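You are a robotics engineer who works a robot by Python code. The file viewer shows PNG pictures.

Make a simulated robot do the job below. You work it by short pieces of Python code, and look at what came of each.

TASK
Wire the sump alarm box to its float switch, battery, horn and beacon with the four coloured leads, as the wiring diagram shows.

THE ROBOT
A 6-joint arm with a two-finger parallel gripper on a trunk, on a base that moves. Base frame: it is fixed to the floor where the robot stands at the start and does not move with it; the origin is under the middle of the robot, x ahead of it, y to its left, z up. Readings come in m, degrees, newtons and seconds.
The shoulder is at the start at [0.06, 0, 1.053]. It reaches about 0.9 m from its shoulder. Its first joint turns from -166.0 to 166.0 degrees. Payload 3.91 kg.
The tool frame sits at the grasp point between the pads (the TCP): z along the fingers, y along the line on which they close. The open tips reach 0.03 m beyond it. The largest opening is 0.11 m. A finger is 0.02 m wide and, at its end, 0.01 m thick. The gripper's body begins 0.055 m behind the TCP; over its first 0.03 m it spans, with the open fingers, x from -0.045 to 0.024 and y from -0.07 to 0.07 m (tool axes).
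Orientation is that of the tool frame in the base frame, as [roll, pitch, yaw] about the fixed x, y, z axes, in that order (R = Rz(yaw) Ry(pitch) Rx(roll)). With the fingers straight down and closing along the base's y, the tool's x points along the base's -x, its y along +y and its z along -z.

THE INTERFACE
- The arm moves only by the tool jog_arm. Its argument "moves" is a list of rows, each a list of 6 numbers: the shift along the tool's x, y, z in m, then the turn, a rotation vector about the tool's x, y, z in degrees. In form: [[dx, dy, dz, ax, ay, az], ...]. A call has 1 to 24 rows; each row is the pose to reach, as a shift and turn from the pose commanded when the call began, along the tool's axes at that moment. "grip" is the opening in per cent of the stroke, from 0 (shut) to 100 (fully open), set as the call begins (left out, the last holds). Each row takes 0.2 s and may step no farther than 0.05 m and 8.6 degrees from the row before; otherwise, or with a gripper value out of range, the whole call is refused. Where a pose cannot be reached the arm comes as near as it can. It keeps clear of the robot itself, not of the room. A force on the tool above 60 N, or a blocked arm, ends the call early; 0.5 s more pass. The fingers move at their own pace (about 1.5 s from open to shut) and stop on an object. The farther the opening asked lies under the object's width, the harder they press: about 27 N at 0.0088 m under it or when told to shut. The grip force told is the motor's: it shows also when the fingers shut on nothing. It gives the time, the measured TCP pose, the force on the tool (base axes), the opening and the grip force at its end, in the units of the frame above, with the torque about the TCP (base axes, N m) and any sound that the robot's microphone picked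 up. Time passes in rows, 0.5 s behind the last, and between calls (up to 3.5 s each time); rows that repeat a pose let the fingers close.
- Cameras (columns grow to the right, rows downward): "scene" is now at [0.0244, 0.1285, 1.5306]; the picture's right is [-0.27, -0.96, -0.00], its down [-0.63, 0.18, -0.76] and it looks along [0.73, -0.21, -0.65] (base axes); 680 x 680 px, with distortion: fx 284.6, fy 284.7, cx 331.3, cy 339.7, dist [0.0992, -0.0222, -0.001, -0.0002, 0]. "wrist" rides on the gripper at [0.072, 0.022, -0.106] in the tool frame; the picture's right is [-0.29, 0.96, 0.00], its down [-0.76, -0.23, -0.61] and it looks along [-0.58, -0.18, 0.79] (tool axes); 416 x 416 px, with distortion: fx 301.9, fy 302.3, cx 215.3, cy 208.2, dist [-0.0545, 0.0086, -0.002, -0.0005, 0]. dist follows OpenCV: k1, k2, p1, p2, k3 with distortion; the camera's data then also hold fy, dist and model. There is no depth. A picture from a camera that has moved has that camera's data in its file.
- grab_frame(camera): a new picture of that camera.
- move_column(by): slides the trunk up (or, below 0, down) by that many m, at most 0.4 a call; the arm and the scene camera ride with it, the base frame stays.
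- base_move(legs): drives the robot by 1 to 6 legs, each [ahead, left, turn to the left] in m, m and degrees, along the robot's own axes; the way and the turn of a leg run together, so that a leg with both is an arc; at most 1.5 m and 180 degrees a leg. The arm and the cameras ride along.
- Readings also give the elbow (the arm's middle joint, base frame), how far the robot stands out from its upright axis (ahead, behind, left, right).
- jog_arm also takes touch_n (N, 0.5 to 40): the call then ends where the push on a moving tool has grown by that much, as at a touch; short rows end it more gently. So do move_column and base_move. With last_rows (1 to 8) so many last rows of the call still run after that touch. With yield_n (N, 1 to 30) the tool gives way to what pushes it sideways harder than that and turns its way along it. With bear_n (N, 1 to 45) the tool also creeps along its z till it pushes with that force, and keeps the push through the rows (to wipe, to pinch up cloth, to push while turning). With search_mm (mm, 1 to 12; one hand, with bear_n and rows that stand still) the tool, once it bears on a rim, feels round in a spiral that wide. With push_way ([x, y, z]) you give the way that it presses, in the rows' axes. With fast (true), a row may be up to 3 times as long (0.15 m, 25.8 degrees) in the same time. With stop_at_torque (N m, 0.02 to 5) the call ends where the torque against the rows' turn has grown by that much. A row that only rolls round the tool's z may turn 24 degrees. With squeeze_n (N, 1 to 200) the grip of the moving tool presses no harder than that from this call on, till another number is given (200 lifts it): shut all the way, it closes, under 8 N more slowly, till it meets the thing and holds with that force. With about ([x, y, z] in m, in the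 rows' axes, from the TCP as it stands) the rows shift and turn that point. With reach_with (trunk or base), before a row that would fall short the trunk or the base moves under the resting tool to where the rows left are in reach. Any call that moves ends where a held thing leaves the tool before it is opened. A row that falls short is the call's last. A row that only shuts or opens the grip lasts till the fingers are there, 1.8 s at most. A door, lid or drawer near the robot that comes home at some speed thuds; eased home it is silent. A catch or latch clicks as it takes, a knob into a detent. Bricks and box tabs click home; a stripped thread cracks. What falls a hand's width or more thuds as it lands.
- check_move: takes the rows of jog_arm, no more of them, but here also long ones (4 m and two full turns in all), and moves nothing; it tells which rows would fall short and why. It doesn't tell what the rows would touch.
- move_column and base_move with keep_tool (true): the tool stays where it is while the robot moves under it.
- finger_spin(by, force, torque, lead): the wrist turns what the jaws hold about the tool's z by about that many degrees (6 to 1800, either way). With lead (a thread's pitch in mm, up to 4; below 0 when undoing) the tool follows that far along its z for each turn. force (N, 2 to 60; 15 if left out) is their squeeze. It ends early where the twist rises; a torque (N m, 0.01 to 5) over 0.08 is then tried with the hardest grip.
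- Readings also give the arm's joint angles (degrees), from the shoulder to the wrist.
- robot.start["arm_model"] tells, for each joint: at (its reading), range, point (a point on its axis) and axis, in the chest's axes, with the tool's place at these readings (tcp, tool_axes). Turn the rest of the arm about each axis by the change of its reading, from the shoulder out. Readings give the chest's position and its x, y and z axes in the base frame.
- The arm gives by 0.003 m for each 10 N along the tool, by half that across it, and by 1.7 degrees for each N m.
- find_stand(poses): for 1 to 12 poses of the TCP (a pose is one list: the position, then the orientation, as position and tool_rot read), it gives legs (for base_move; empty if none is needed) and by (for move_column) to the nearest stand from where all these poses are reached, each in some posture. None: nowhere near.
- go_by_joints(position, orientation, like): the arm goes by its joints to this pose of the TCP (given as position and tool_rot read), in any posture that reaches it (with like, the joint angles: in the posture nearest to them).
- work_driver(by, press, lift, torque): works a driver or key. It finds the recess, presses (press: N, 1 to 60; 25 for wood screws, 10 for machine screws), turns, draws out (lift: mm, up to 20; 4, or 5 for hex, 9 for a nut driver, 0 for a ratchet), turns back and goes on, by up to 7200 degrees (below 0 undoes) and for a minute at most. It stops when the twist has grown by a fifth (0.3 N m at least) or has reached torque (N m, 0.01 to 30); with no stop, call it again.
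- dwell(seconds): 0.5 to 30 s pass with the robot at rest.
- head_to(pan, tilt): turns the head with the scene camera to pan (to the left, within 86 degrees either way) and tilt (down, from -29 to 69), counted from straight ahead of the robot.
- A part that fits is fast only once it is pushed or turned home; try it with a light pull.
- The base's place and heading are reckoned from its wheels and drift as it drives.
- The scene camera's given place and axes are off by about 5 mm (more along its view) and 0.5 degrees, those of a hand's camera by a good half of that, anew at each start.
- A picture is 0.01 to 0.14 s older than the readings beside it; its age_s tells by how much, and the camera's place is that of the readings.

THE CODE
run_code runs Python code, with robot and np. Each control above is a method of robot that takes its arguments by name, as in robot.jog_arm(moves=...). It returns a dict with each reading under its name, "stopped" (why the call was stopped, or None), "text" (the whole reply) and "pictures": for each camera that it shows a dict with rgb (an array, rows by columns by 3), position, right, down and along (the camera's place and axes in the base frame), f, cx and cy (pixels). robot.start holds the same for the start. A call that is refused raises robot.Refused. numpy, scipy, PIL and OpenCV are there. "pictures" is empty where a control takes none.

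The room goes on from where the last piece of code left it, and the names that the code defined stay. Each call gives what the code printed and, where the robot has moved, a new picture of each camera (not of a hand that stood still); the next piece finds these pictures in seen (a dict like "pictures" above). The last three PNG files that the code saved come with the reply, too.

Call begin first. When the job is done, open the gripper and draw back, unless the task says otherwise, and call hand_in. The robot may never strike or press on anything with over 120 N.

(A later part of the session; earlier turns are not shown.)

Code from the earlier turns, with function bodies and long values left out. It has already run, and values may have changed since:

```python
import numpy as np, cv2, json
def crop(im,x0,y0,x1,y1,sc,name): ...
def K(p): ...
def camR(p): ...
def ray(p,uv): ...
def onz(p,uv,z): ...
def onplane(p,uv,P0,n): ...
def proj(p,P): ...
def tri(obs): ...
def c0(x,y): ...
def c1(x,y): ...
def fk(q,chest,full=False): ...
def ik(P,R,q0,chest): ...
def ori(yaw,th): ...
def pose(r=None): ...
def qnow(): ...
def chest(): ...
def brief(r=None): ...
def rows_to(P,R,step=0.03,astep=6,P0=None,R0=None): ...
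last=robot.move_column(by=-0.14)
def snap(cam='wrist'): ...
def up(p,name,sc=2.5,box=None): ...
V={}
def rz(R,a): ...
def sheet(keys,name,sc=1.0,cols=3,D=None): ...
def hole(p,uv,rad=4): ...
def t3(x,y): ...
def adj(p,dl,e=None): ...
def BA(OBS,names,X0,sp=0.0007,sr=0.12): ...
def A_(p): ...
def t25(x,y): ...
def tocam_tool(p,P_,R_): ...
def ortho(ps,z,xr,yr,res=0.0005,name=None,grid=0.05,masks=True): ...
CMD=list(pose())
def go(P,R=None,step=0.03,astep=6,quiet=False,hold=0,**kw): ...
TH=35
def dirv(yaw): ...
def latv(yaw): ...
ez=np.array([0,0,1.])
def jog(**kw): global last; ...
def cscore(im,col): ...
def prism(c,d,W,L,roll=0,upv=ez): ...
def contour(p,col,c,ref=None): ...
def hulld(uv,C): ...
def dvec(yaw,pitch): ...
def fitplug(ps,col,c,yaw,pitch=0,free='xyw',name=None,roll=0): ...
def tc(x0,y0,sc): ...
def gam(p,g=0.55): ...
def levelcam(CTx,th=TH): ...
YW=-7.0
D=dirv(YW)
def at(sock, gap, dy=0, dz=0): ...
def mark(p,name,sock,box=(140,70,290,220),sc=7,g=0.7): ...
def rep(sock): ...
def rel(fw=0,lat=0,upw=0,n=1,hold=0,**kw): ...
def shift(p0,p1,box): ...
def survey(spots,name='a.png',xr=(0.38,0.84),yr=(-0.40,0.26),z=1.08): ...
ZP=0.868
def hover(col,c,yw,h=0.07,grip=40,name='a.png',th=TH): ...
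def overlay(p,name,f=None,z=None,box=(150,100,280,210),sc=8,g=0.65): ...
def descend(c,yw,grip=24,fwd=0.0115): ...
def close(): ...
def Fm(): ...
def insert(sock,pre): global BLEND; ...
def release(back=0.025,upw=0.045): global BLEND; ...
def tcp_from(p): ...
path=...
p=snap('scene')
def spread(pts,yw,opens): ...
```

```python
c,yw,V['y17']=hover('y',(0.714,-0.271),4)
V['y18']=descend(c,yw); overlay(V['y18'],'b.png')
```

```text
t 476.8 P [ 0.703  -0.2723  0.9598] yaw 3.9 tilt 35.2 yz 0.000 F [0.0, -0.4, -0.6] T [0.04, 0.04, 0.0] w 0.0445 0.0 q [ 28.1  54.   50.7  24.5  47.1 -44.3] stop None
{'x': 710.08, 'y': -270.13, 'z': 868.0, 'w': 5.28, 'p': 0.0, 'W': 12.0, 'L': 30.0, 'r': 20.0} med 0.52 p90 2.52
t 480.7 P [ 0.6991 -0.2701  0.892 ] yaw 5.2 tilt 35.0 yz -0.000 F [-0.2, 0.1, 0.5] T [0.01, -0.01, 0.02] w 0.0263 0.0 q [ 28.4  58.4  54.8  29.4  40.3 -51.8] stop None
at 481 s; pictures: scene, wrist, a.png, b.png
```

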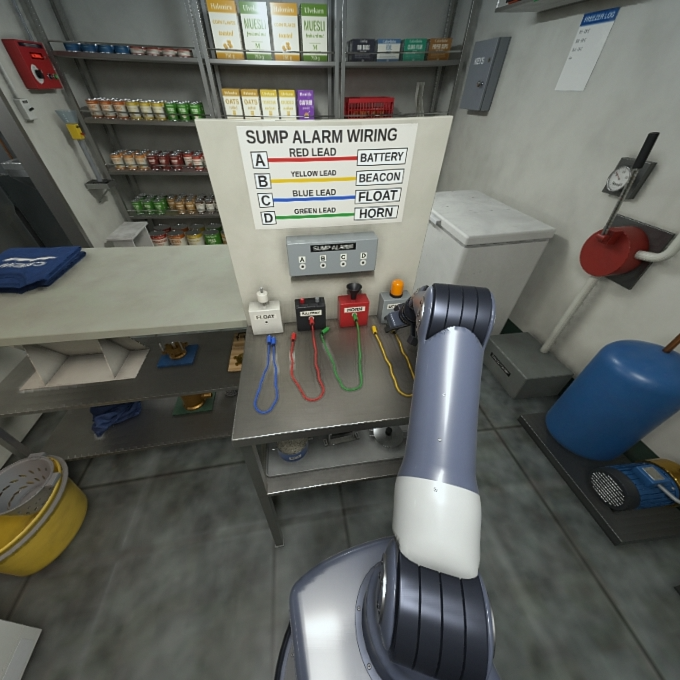

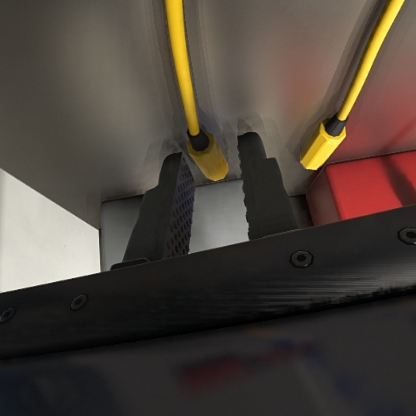

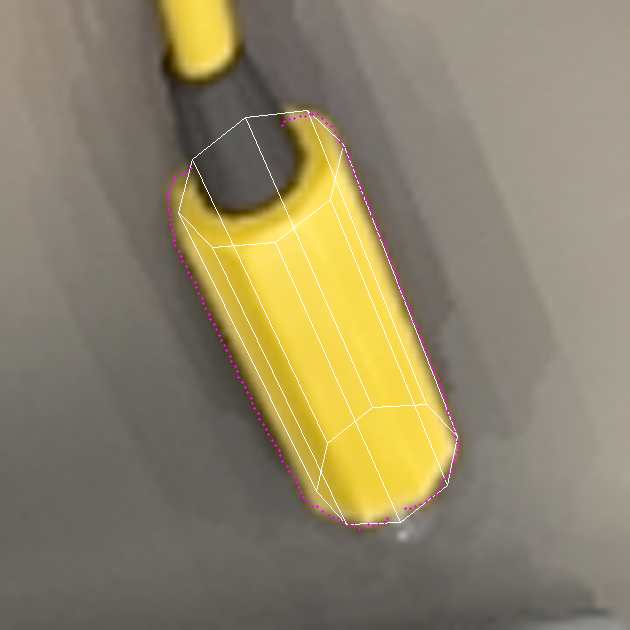

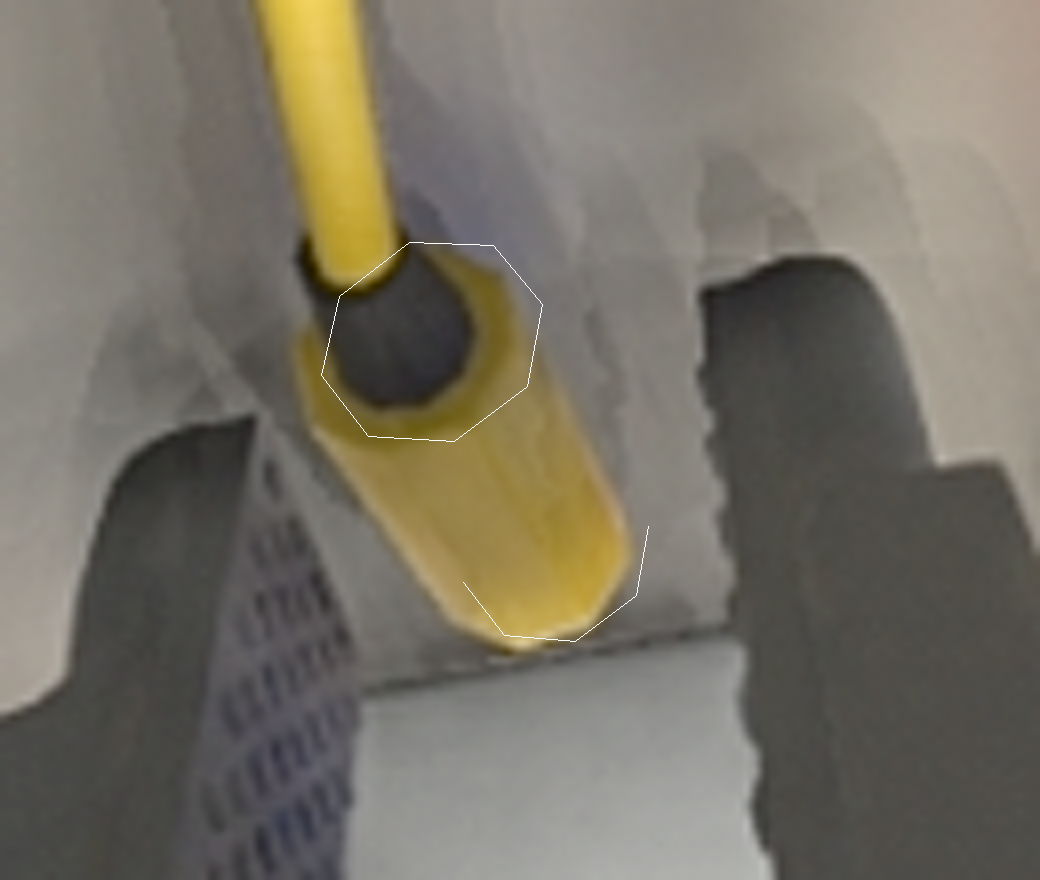

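```python
DY,DZ=-0.001,0.0013
close()
go(CMD[0]+ez*0.02,step=0.005)
go(at('beac',0.021,DY,DZ),ori(YW,TH),step=0.005)
jog(moves=[[0]*6]*2); rep('beac')
V['y19']=snap(); overlay(V['y19'],'b.png'); mark(V['y19'],'a.png','beac')
```

```text
t 482.3 P [ 0.6979 -0.2712  0.8931] yaw 5.2 tilt 35.0 yz -0.000 F [-0.4, 0.2, -0.3] T [-0.02, -0.05, -0.01] w 0.0128 26.6 q [ 28.4  58.4  54.7  29.3  40.4 -51.8] stop None
t 483.4 P [ 0.6988 -0.272   0.9118] yaw 5.2 tilt 35.0 yz -0.000 F [-0.3, -0.3, -1.2] T [0.0, 0.01, 0.0] w 0.0128 27.6 q [ 28.4  56.9  53.9  28.1  42.5 -50.1] stop None
t 485.1 P [ 0.7054 -0.2951  0.9344] yaw -6.8 tilt 35.0 yz 0.006 F [0.5, 0.5, -0.3] T [0.02, -0.01, 0.0] w 0.0128 26.7 q [ 28.   56.2  50.9  18.7  41.3 -31.8] stop None
   gap 21.4 lat -1.4 up -1.3 | F fwd 0.2 lat -0.2 up -0.6 | w 0.0128 []
at 486 s; pictures: scene, wrist, b.png, a.png
```

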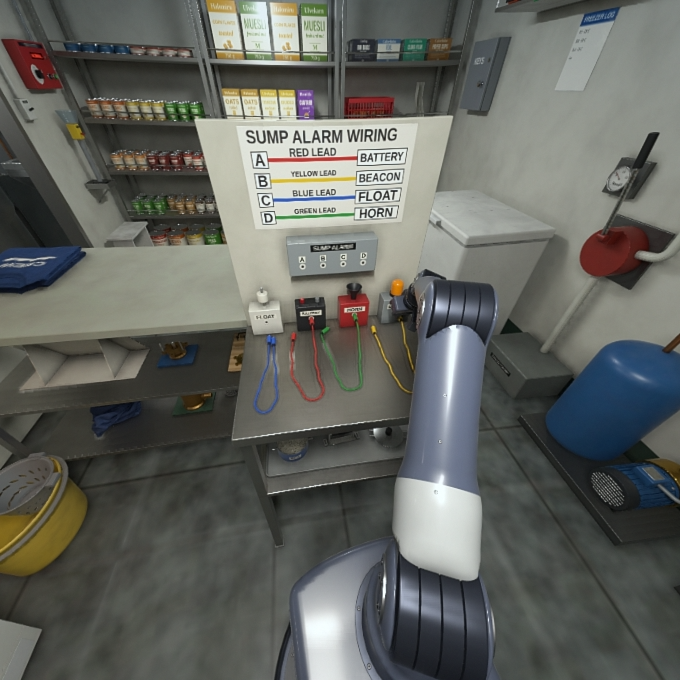

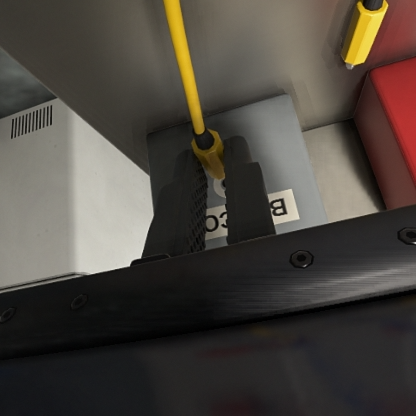

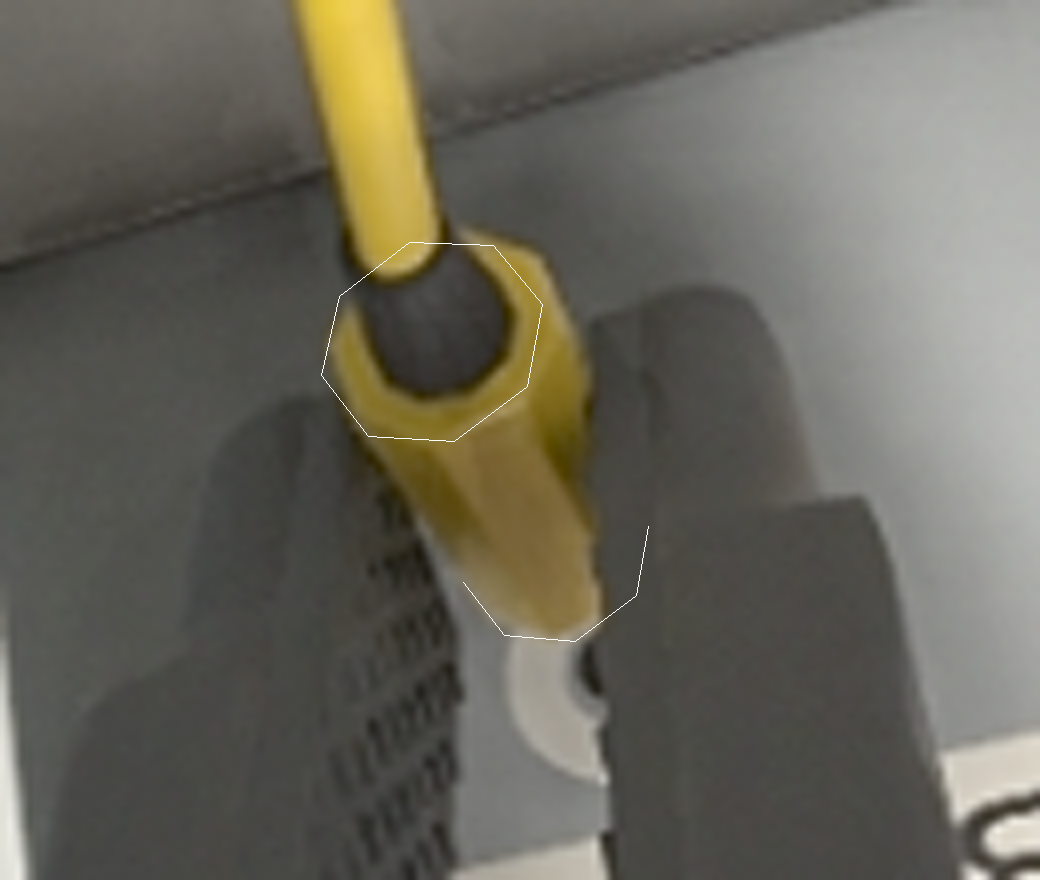

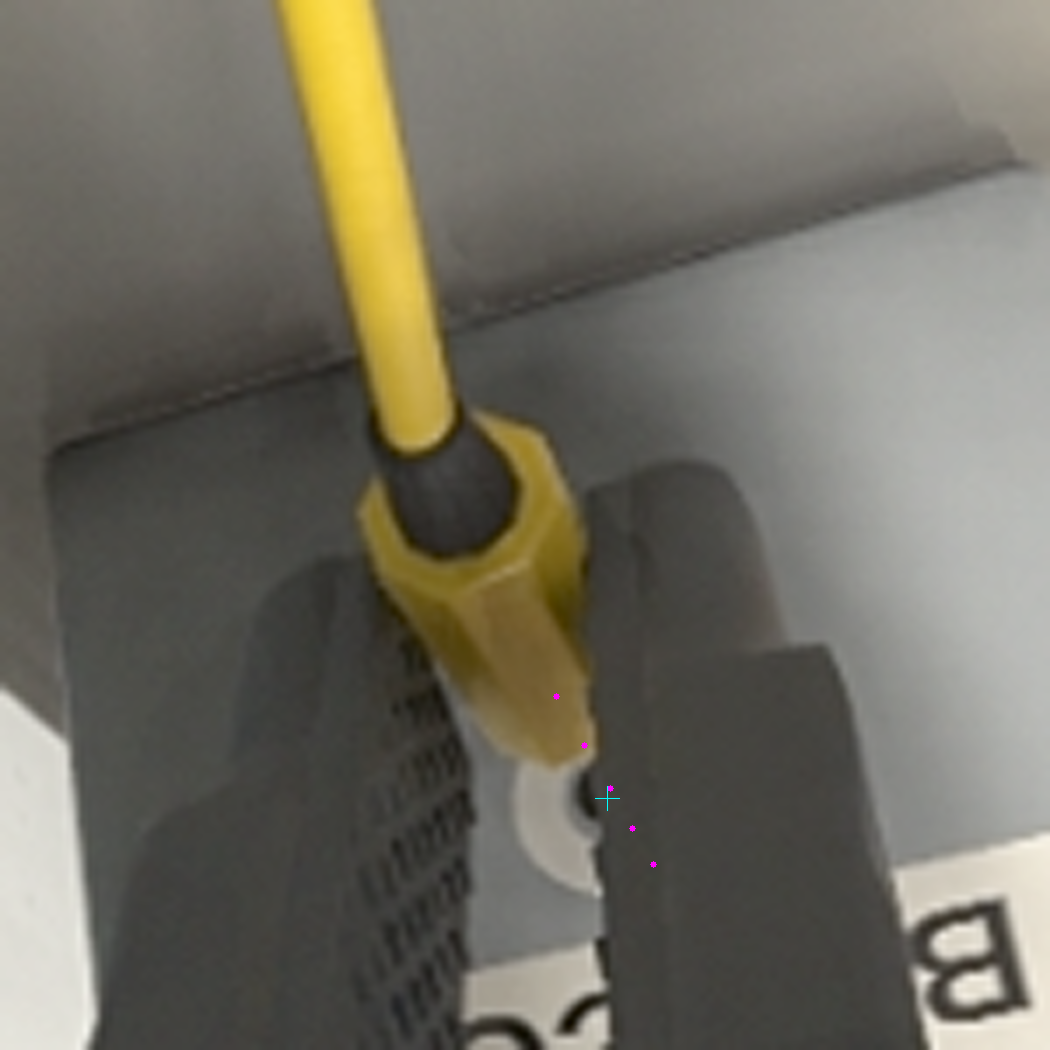

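```python
BLEND=0; rel(0,-0.0003,0.0008)
ok=insert('beac',0.008); print(ok)
if ok:
    V['y20']=release(); up(V['y20'],'b.png',3,(0,0,416,290))
```

```text
gap 13.6 lat -1.8 up 2.3 | F fwd -0.2 lat -0.1 up -0.0 | w 0.0128 []
   gap 12.9 lat -1.7 up 1.7 | F fwd -0.1 lat 0.2 up -0.4 | w 0.0128 []
   gap 10.7 lat -1.4 up 2.2 | F fwd -1.5 lat 0.9 up 0.0 | w 0.0128 []
   gap 8.2 lat -1.2 up 1.1 | F fwd -3.5 lat -0.0 up -0.9 | w 0.0128 []
   gap 7.7 lat -1.3 up 1.1 | F fwd -4.7 lat 0.9 up -0.2 | w 0.0128 []
   gap 9.5 lat -1.2 up 2.1 | F fwd -5.9 lat -0.6 up -0.5 | w 0.0128 []
   gap 7.6 lat 0.1 up 2.3 | F fwd -8.2 lat 0.1 up -0.5 | w 0.0128 []
   gap 7.0 lat 0.0 up 2.3 | F fwd -9.8 lat 0.0 up -0.4 | w 0.0128 []
   gap 6.1 lat -2.0 up 1.3 | F fwd -12.3 lat 1.1 up -0.1 | w 0.0128 []
   gap 3.2 lat -0.8 up 1.1 | F fwd -8.7 lat 0.9 up 0.0 | w 0.0128 ['heard: snap']
   gap 2.9 lat -0.8 up 1.2 | F fwd -10.0 lat 0.5 up -0.1 | w 0.0128 []
   gap 2.7 lat -0.8 up 1.4 | F fwd -14.9 lat 1.6 up -0.0 | w 0.0128 []
   gap 3.3 lat -0.7 up 0.7 | F fwd 1.4 lat -0.2 up 1.5 | w 0.0128 []
   gap 3.4 lat -0.6 up 0.6 | F fwd 3.3 lat -0.7 up 2.1 | w 0.0128 []
pull 3.27050211693224 picture change 2.79
   gap 3.3 lat -0.7 up 0.8 | F fwd 0.9 lat -0.4 up 1.0 | w 0.0128 []
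True
t 505.7 P [ 0.6999 -0.2949  0.9817] yaw -7.1 tilt 34.9 yz -0.004 F [-0.4, 0.1, -0.1] T [0.01, -0.01, 0.03] w 0.0306 0.0 q [ 28.   52.1  50.2  16.2  45.6 -29. ] stop None
at 506 s; pictures: scene, wrist, b.png
```

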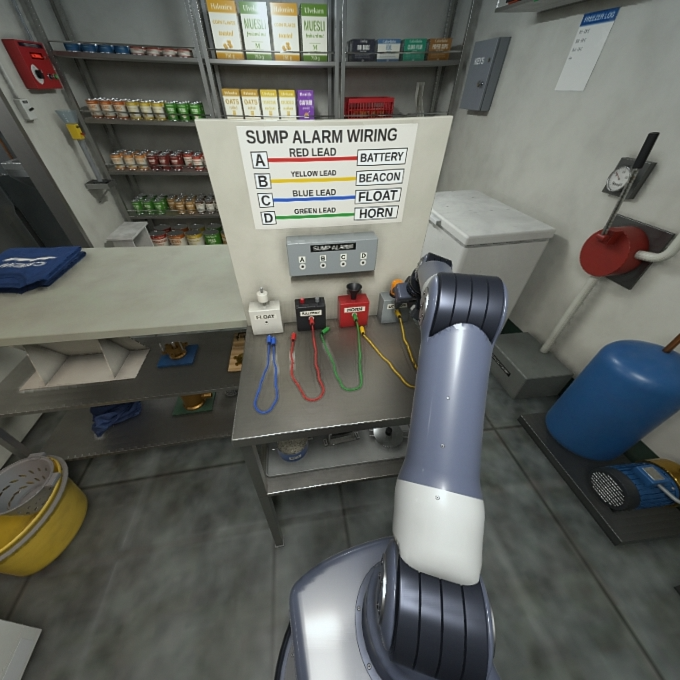

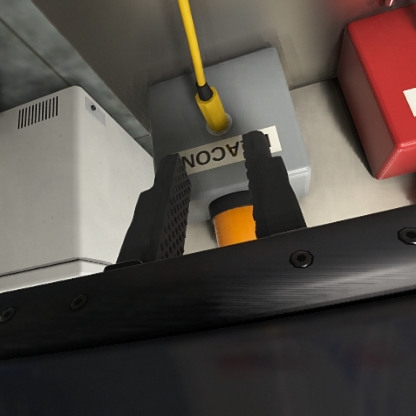

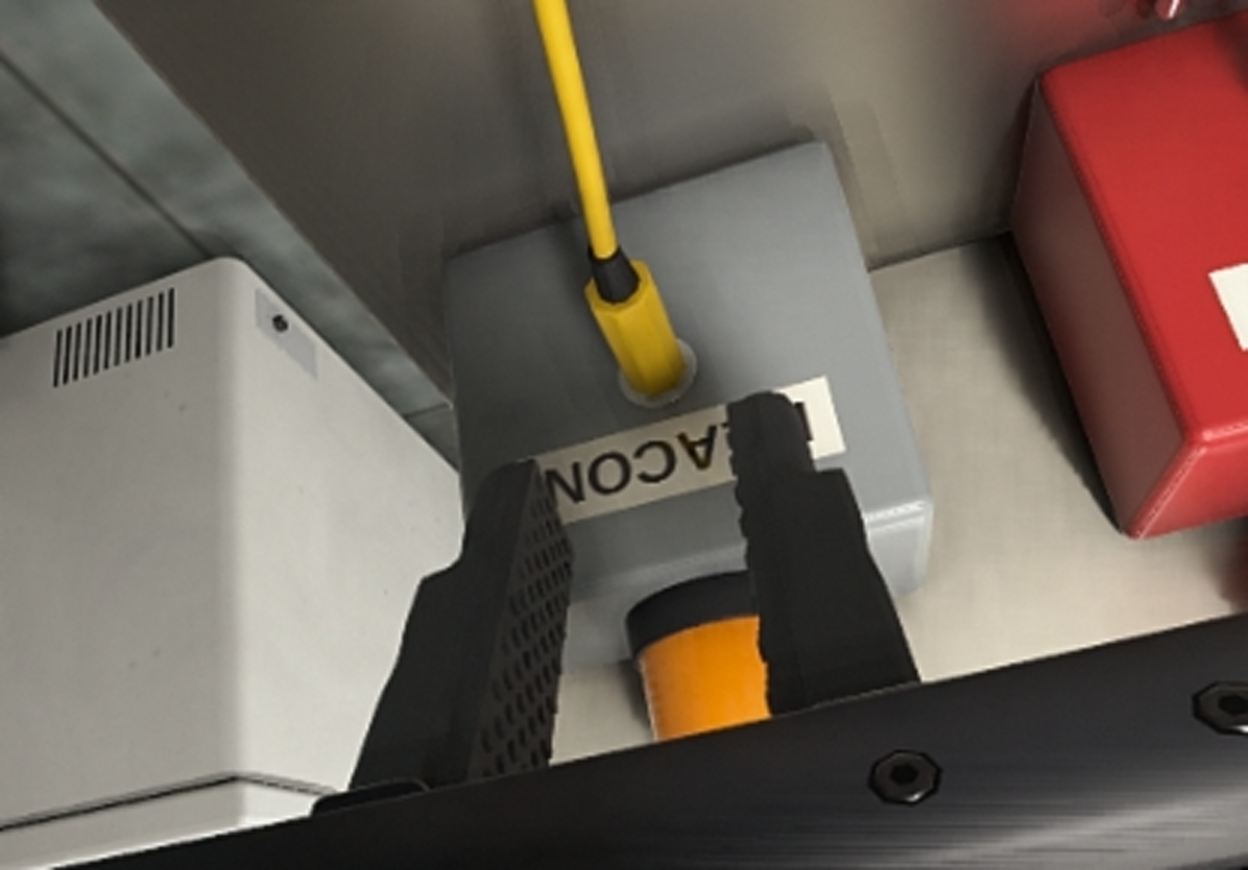

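```python
go((0.68,-0.26,1.05),ori(YW,15))
U=survey([(0.68,-0.19),(0.52,-0.21),(0.68,-0.02)],xr=(0.38,0.84),yr=(-0.38,0.2),z=1.04)
up(U[0],'b.png',3,(0,0,416,290))
```

```text
t 507.0 P [ 0.68   -0.2584  1.0501] yaw -7.4 tilt 15.3 yz -0.003 F [-0.2, 0.2, -0.3] T [-0.02, -0.02, -0.05] w 0.0306 0.1 q [ 24.   55.   28.1   4.3  82.2 -16.9] stop None
at 512 s; pictures: scene, wrist, a.png, b.png
```

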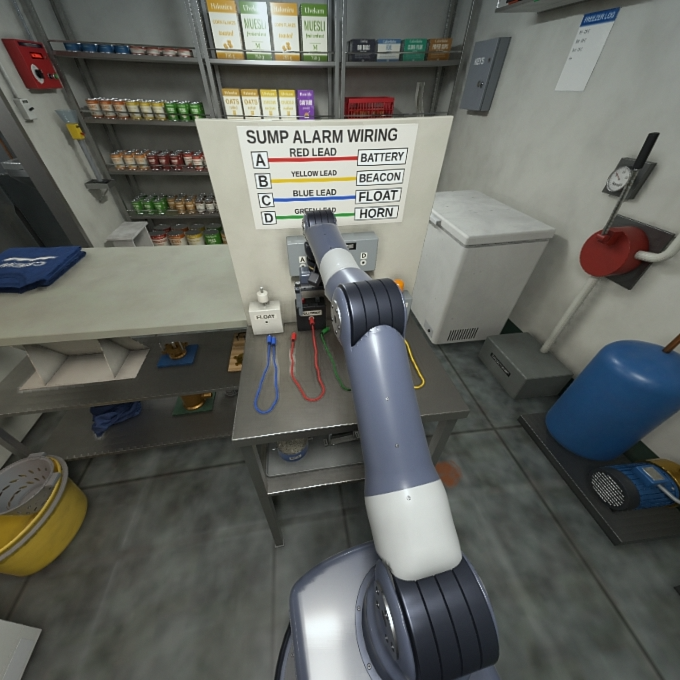

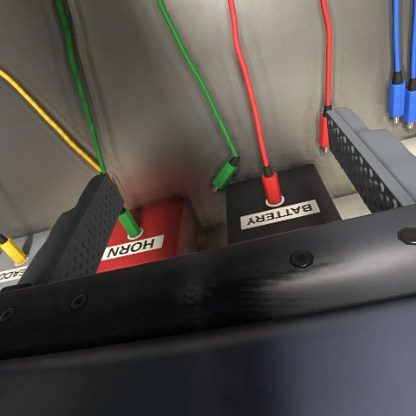

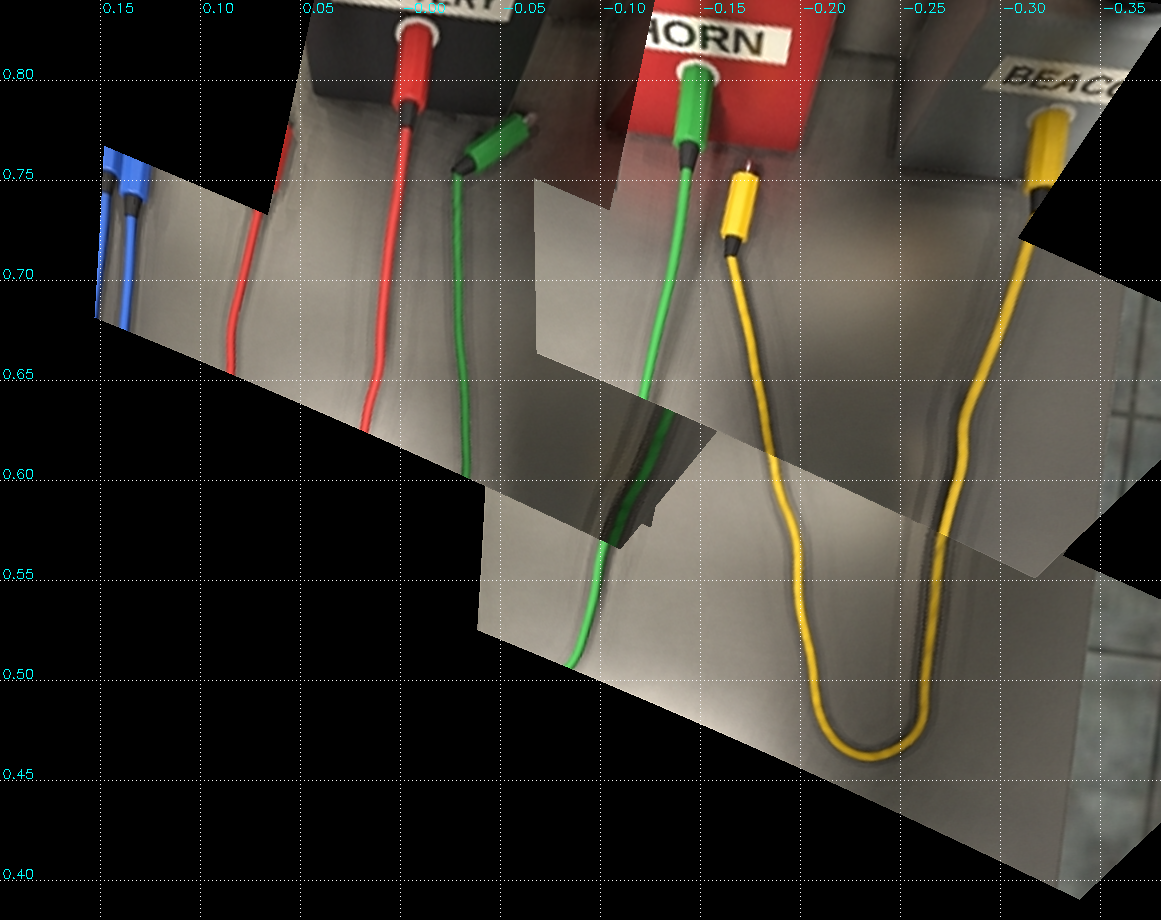

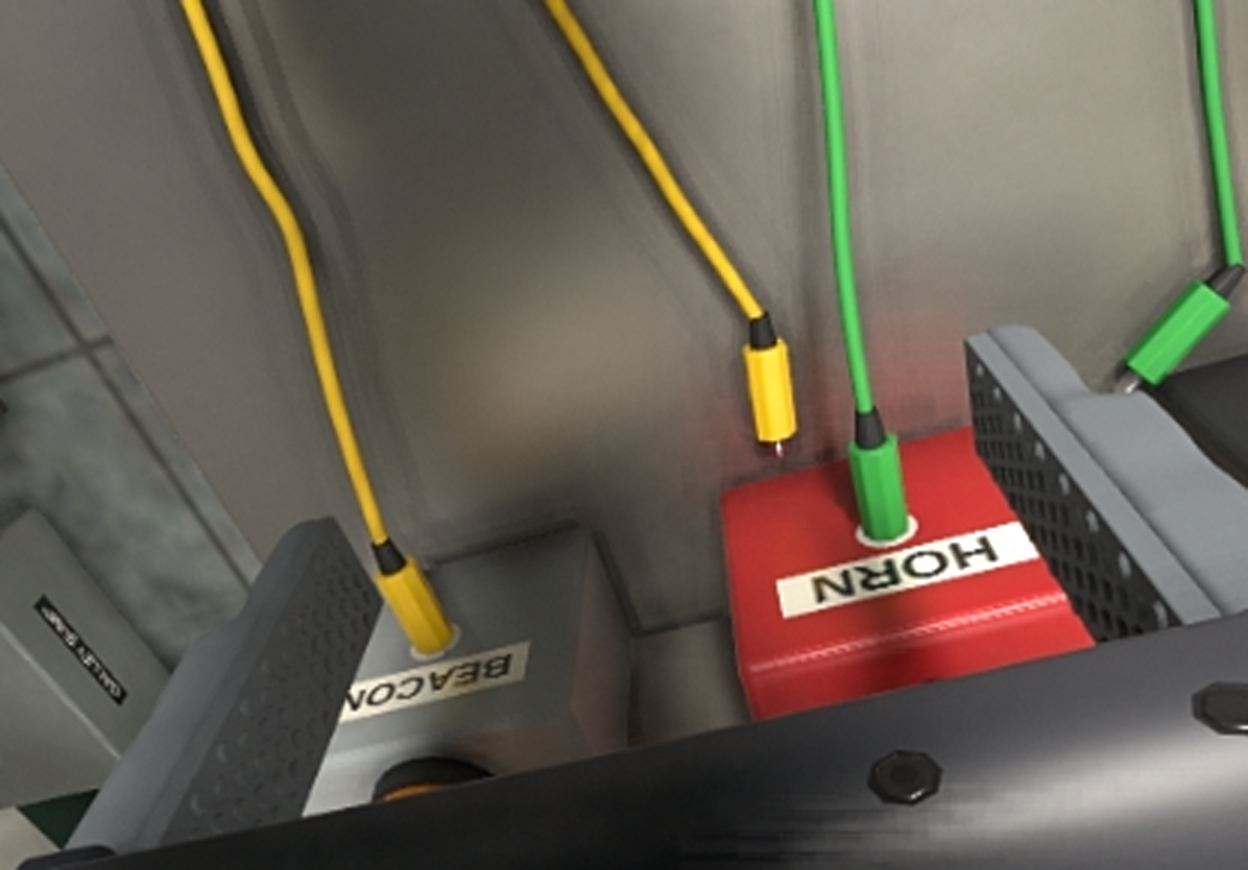

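```python
go((0.66,-0.15,1.02),ori(0,12),grip=13)
go((0.685,-0.171,0.955),ori(8,15),step=0.02); V['y21']=snap()
ortho([A_(V['y21'])],0.866,(0.64,0.78),(-0.24,-0.10),res=0.0002,name='a.png',grid=0.02,masks=False);
print(tcp_from(V['y21']),CMD[0])
```

```text
t 513.2 P [ 0.6608 -0.1498  1.0192] yaw 0.0 tilt 12.1 yz 0.000 F [-0.3, 0.5, -0.1] T [0.01, -0.03, 0.01] w 0.0139 0.1 q [ 15.2  46.6  47.8   3.5  73.8 -15.9] stop None
t 514.5 P [ 0.6853 -0.1717  0.955 ] yaw 7.7 tilt 15.1 yz 0.002 F [-0.3, 0.0, -0.1] T [-0.02, 0.0, -0.01] w 0.0139 0.2 q [ 17.3  53.3  47.6   7.   65.6 -27.3] stop None
[ 0.6844 -0.169   0.9546] [ 0.6851 -0.1712  0.955 ]
at 514 s; pictures: scene, wrist, a.png
```

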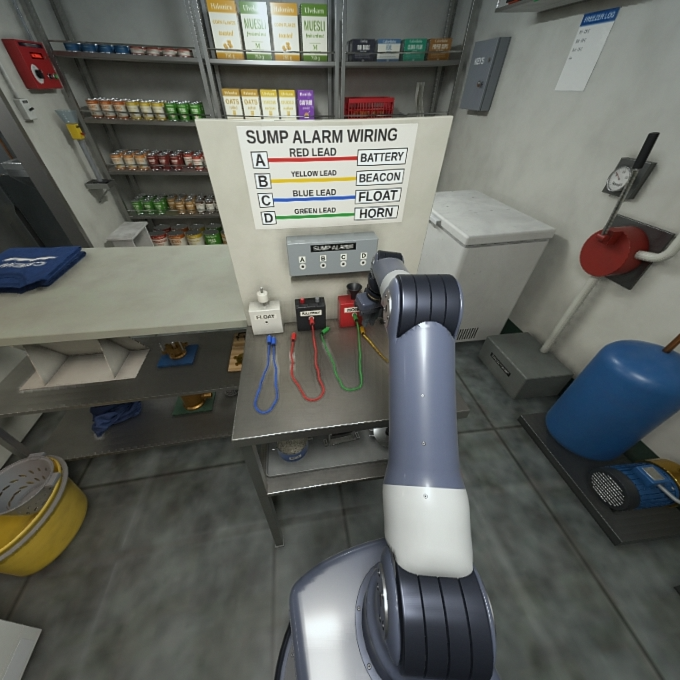

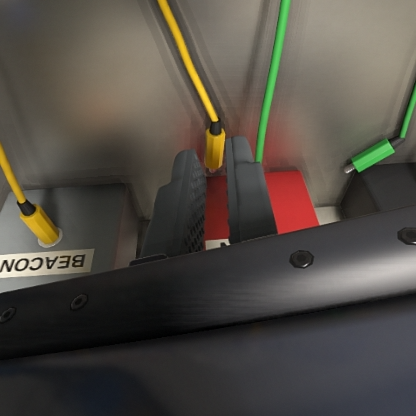

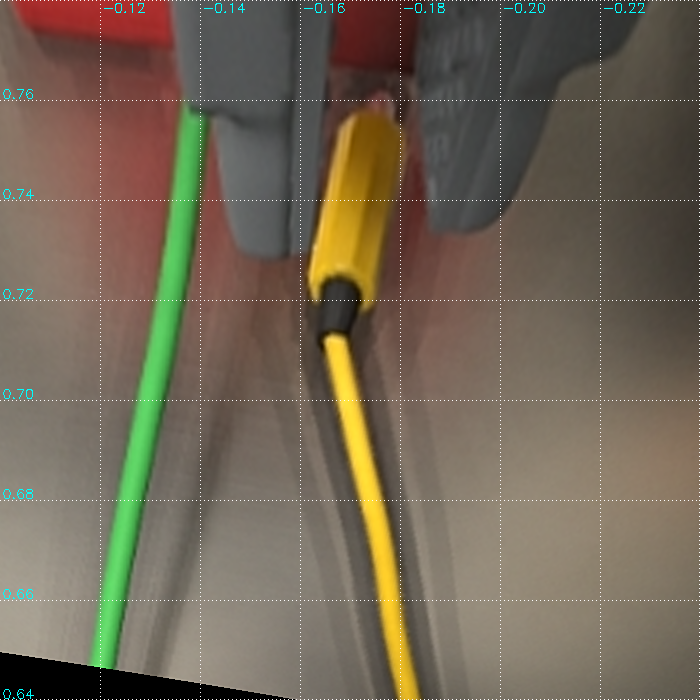

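```python
go((0.689,-0.1740,0.905),ori(12,15),step=0.012,touch_n=4)
go((0.689,-0.1740,0.8925),ori(12,15),step=0.002,touch_n=3)
close()
go((0.683,-0.176,0.897),ori(12,15),step=0.003)
go((0.681,-0.238,0.897),ori(-4,15),step=0.004,astep=2)
go((0.684,-0.236,0.8935),ori(-4,15),step=0.002)
jog(moves=[[0]*6]*3,grip=14)
go((0.675,-0.235,0.955),ori(-7,15),step=0.012); jog(moves=[[0]*6]*2,grip=70); V['y22']=snap()
ortho([A_(V['y22'])],0.866,(0.62,0.80),(-0.32,-0.14),res=0.0002,name='a.png',grid=0.02,masks=False);
```

```text
t 517.0 P [ 0.6894 -0.1738  0.9057] yaw 12.1 tilt 15.2 yz -0.005 F [0.0, 0.6, 0.5] T [0.01, -0.02, 0.02] w 0.0139 0.1 q [ 17.8  57.5  48.6   8.4  60.8 -33.3] stop None
t 518.7 P [ 0.6905 -0.1747  0.8923] yaw 12.1 tilt 15.2 yz -0.003 F [-0.1, -0.3, -0.7] T [-0.01, 0.01, 0.05] w 0.0139 0.1 q [ 17.8  58.4  49.1   8.5  59.3 -33.5] stop None
t 520.3 P [ 0.6903 -0.1743  0.8925] yaw 12.2 tilt 15.0 yz 0.003 F [0.1, 0.4, -0.5] T [-0.03, 0.01, 0.0] w 0.0034 27.3 q [ 17.9  58.6  48.7   8.8  60.  -33.5] stop None
t 521.2 P [ 0.6828 -0.1768  0.8974] yaw 12.2 tilt 15.1 yz 0.003 F [-0.7, -0.2, -0.2] T [-0.03, 0.01, -0.01] w 0.0034 27.0 q [ 18.3  57.3  50.3   8.9  59.8 -34. ] stop None
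t 524.8 P [ 0.682  -0.2382  0.8977] yaw -3.6 tilt 14.9 yz 0.005 F [-0.2, -0.5, 0.5] T [-0.03, 0.0, 0.02] w 0.0034 27.0 q [ 22.4  59.8  45.5   5.7  60.9 -20.8] stop None
t 525.9 P [ 0.6842 -0.2357  0.8933] yaw -4.3 tilt 15.2 yz 0.005 F [-0.5, -0.4, -0.3] T [-0.04, 0.01, 0.0] w 0.0034 26.8 q [ 22.2  59.9  46.    5.6  59.7 -20.1] stop None
t 528.4 P [ 0.6755 -0.2362  0.9549] yaw -6.9 tilt 15.0 yz -0.003 F [0.3, 0.0, -0.5] T [0.01, -0.01, -0.01] w 0.0156 0.0 q [ 22.1  54.7  44.9   4.1  65.9 -16.5] stop None
at 530 s; pictures: scene, wrist, a.png
```

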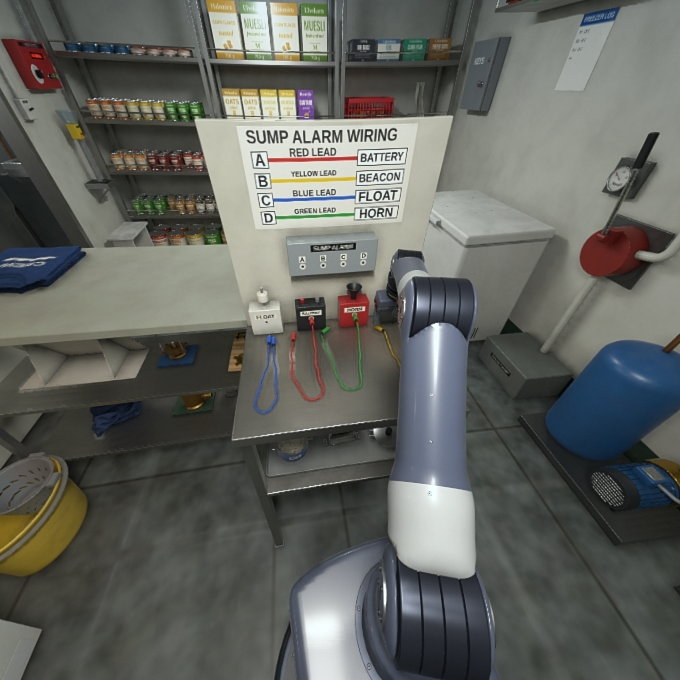

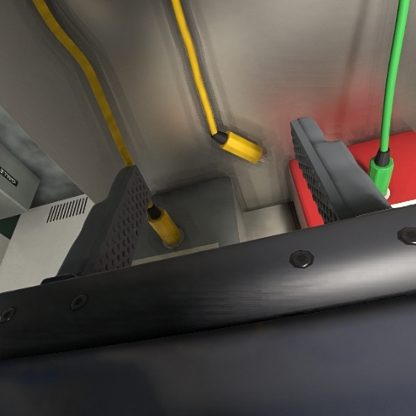

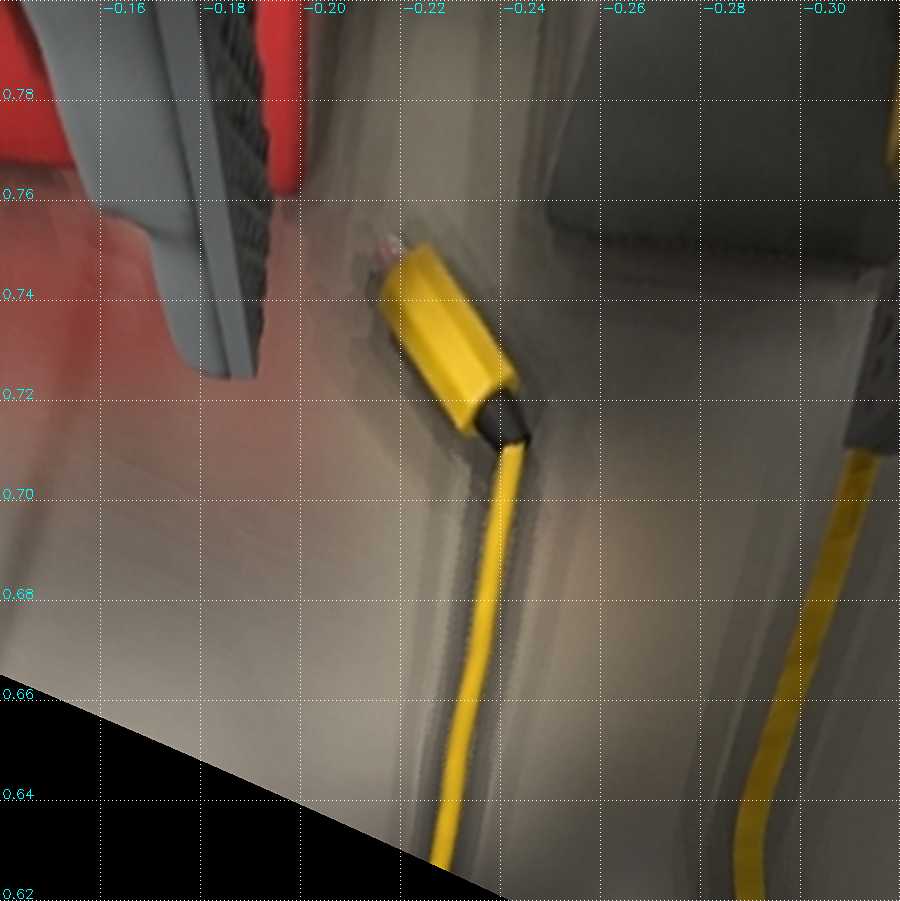

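```python
go((0.68,-0.20,1.00),ori(-7,15),grip=11)
go((0.70,-0.04,1.00),ori(-3,15))
go((0.72,-0.030,0.96),ori(-2,15),step=0.02); V['g3']=snap()
ortho([A_(V['g3'])],0.866,(0.66,0.81),(-0.11,0.03),res=0.0002,name='a.png',grid=0.02,masks=False);
print(tcp_from(V['g3']),CMD[0])
```

```text
t 530.7 P [ 0.68   -0.1996  1.0024] yaw -7.2 tilt 14.9 yz -0.005 F [-0.8, -0.2, -0.2] T [0.01, -0.03, -0.01] w 0.0224 0.0 q [ 18.7  51.3  43.2   2.9  70.8 -12.2] stop None
t 532.4 P [ 0.7006 -0.0371  0.9992] yaw -3.3 tilt 15.2 yz -0.003 F [-0.8, -0.4, -0.2] T [-0.02, 0.01, -0.03] w 0.0127 0.0 q [ 3.3 49.3 47.1 -0.2 68.4 -0.1] stop None
t 533.4 P [ 0.7206 -0.0304  0.9611] yaw -1.8 tilt 15.0 yz 0.002 F [0.0, -0.1, 0.1] T [0.01, 0.02, 0.01] w 0.0127 0.0 q [ 2.7 54.7 44.2  0.2 66.  -1. ] stop None
[ 0.72   -0.0302  0.9589] [ 0.7202 -0.0301  0.9603]
at 533 s; pictures: scene, wrist, a.png
```

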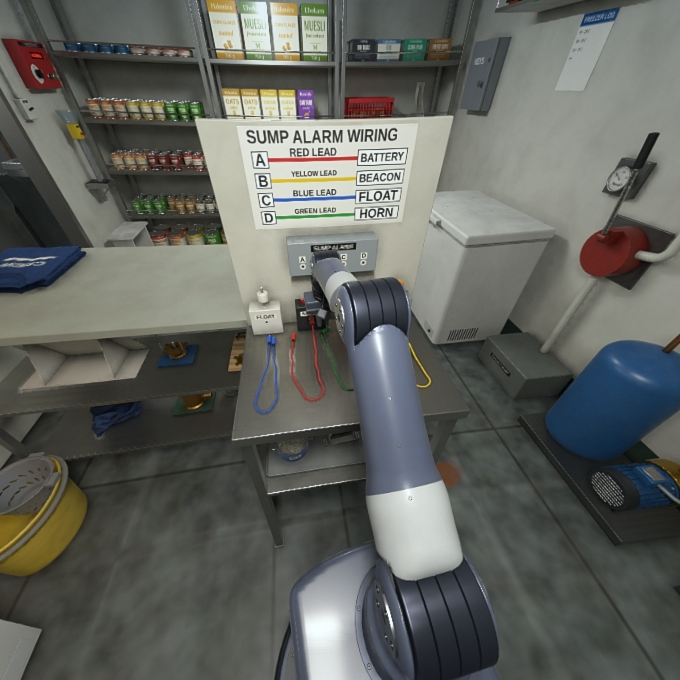

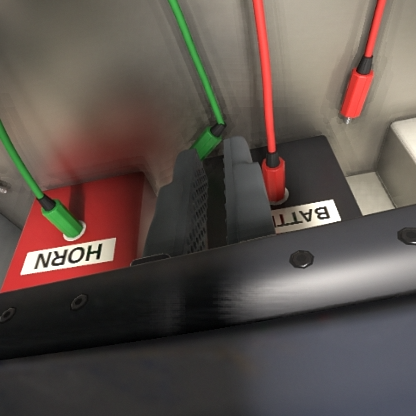

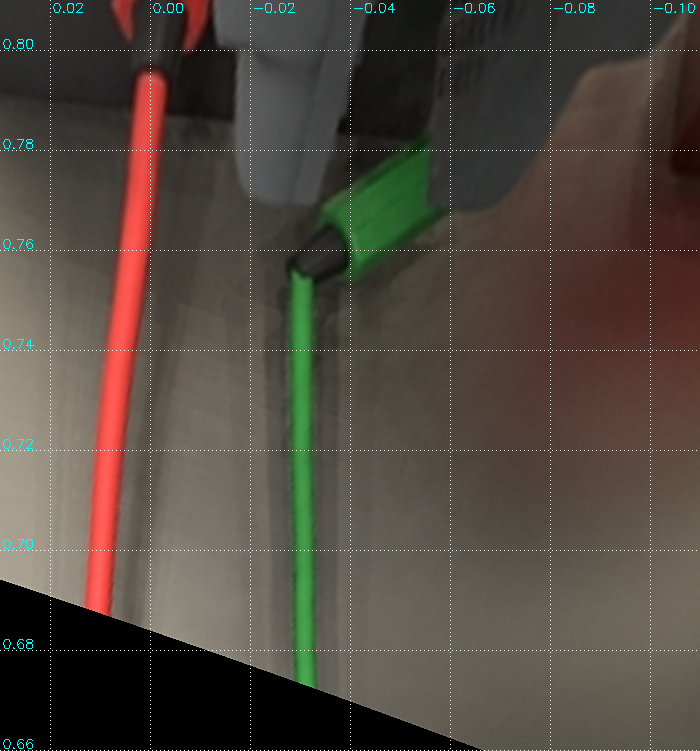

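```python
go((0.721,-0.0308,0.905),ori(-1,15),step=0.012,touch_n=4)
go((0.721,-0.0308,0.8925),ori(-1,15),step=0.002,touch_n=3)
close()
go((0.711,-0.042,0.896),ori(-2,15),step=0.003)
go((0.706,-0.070,0.896),ori(-8,15),step=0.003,astep=2)
go((0.706,-0.070,0.8935),ori(-8,15),step=0.002)
jog(moves=[[0]*6]*3,grip=14)
go((0.705,-0.072,0.955),ori(-7,15),step=0.012); jog(moves=[[0]*6]*2,grip=70); V['g4']=snap()
ortho([A_(V['g4'])],0.866,(0.66,0.82),(-0.16,0.0),res=0.0002,name='a.png',grid=0.02,masks=False);
```

```text
t 536.1 P [ 0.7217 -0.0306  0.9055] yaw -0.7 tilt 14.8 yz -0.002 F [-0.4, -0.8, 0.5] T [-0.01, 0.02, -0.05] w 0.0127 0.0 q [ 2.8 57.9 47.9  0.6 59.4 -2.2] stop None
t 537.8 P [ 0.7202 -0.0298  0.8913] yaw -0.7 tilt 14.8 yz -0.002 F [0.2, 1.5, -0.8] T [-0.01, -0.02, 0.01] w 0.0127 0.1 q [ 2.8 58.6 48.7  0.5 57.8 -2.2] stop None
t 539.2 P [ 0.7208 -0.0297  0.8914] yaw -0.8 tilt 14.7 yz -0.002 F [0.5, 0.3, -0.4] T [-0.02, -0.01, 0.0] w 0.0036 27.1 q [ 2.8 58.8 48.3  0.5 58.1 -2.2] stop None
t 540.9 P [ 0.7112 -0.0426  0.8954] yaw -2.2 tilt 15.1 yz 0.002 F [0.3, -0.3, -1.2] T [0.01, -0.01, -0.01] w 0.0036 27.3 q [ 3.9 56.8 51.5  0.7 56.7 -2. ] stop None
t 543.2 P [ 0.7042 -0.0701  0.8954] yaw -8.1 tilt 14.8 yz -0.000 F [0.6, 0.1, 0.2] T [0.02, -0.01, 0.01] w 0.0036 27.0 q [ 6.1 56.4 52.4 -0.6 56.4  2.3] stop None
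t 543.8 P [ 0.7055 -0.0704  0.8942] yaw -8.1 tilt 14.8 yz -0.002 F [-0.5, 0.3, -0.1] T [-0.02, 0.05, 0.03] w 0.0036 26.7 q [ 6.1 56.6 52.3 -0.7 56.2  2.3] stop None
t 546.5 P [ 0.7033 -0.0724  0.9547] yaw -7.0 tilt 15.2 yz 0.005 F [-0.4, 0.1, -0.2] T [-0.02, -0.04, 0.01] w 0.0155 0.0 q [ 6.5 52.5 49.1  0.2 63.1  0.5] stop None
at 548 s; pictures: scene, wrist, a.png
```

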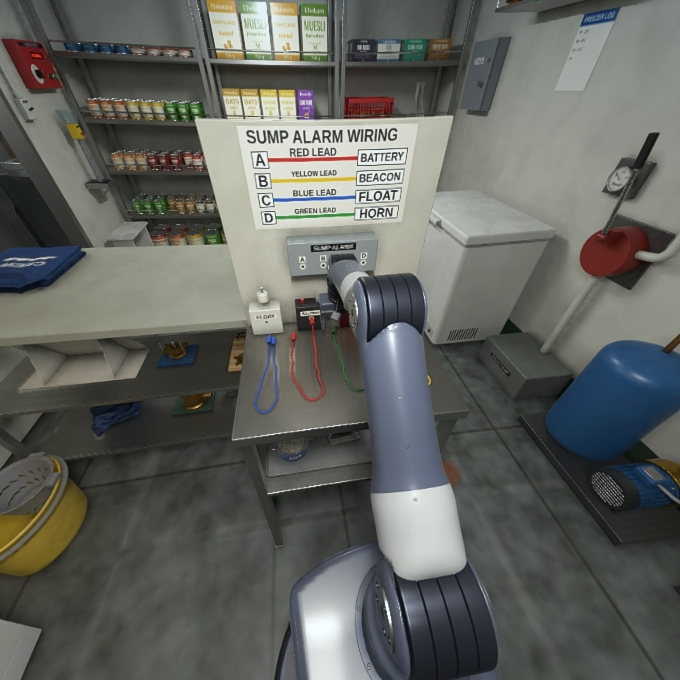

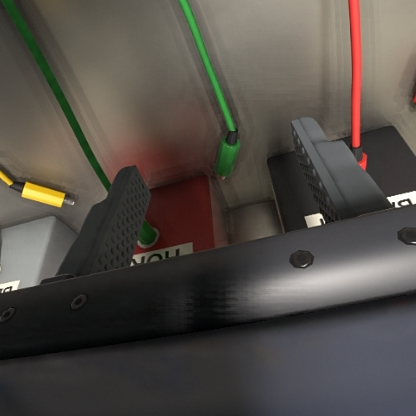

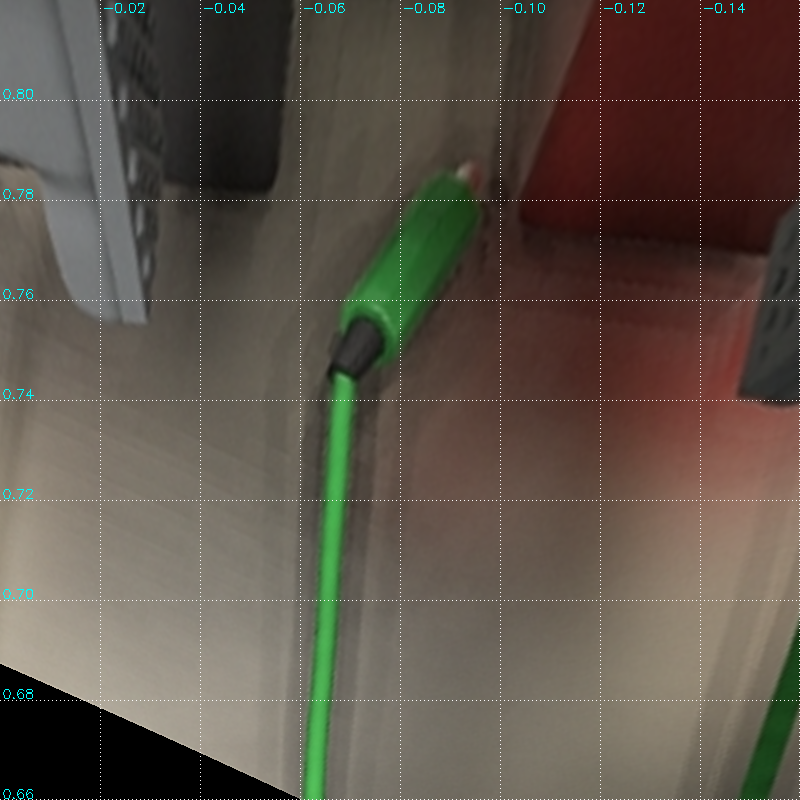

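```python
c,ywp,_=fitplug([A_(V['g4'])],'g',np.array([0.765,-0.0815,ZP]),-32,free='xyw',roll=20)
go((0.735,-0.076,0.965),ori(-13,TH),grip=25,step=0.015); V['g5']=snap()
c,ywp,_=fitplug([A_(V['g5'])],'g',c,ywp,free='xyw',roll=20,name='a.png')
yw=-13
pc=c-dirv(ywp)*0.004   # plug point that goes to the pads' middle
G=np.r_[(pc-dirv(yw)*0.009)[:2],0.8915]; print(G)
go(G+ez*0.035,ori(yw,TH),step=0.008,touch_n=4)
if not last['stopped']: go(G,ori(yw,TH),step=0.002,touch_n=4)
V['g6']=snap(); overlay(V['g6'],'b.png')
```

```text
{'x': 763.29, 'y': -80.73, 'z': 868.0, 'w': -32.18, 'p': 0.0, 'W': 12.0, 'L': 30.0, 'r': 20.0} med 0.28 p90 1.06
t 549.1 P [ 0.736  -0.0763  0.9644] yaw -13.0 tilt 35.1 yz 0.001 F [-0.9, -0.4, 0.8] T [-0.03, 0.0, -0.03] w 0.0279 0.2 q [ 5.2 48.5 60.1 -7.3 36.6 12.3] stop None
{'x': 761.63, 'y': -79.38, 'z': 868.0, 'w': -33.03, 'p': 0.0, 'W': 12.0, 'L': 30.0, 'r': 20.0} med 0.17 p90 0.72
[ 0.7495 -0.0752  0.8915]
t 551.1 P [ 0.7495 -0.0743  0.9252] yaw -13.0 tilt 35.1 yz 0.001 F [0.1, -0.3, 0.1] T [0.04, 0.02, 0.01] w 0.0279 0.1 q [ 4.8 53.3 58.3 -8.2 33.7 13.6] stop None
t 555.2 P [ 0.7492 -0.0757  0.8922] yaw -13.0 tilt 35.0 yz 0.001 F [1.1, -0.1, 0.3] T [-0.03, 0.01, -0.02] w 0.0279 0.0 q [ 4.9 56.1 59.5 -9.1 29.7 14.6] stop None
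at 555 s; pictures: scene, wrist, a.png, b.png
```

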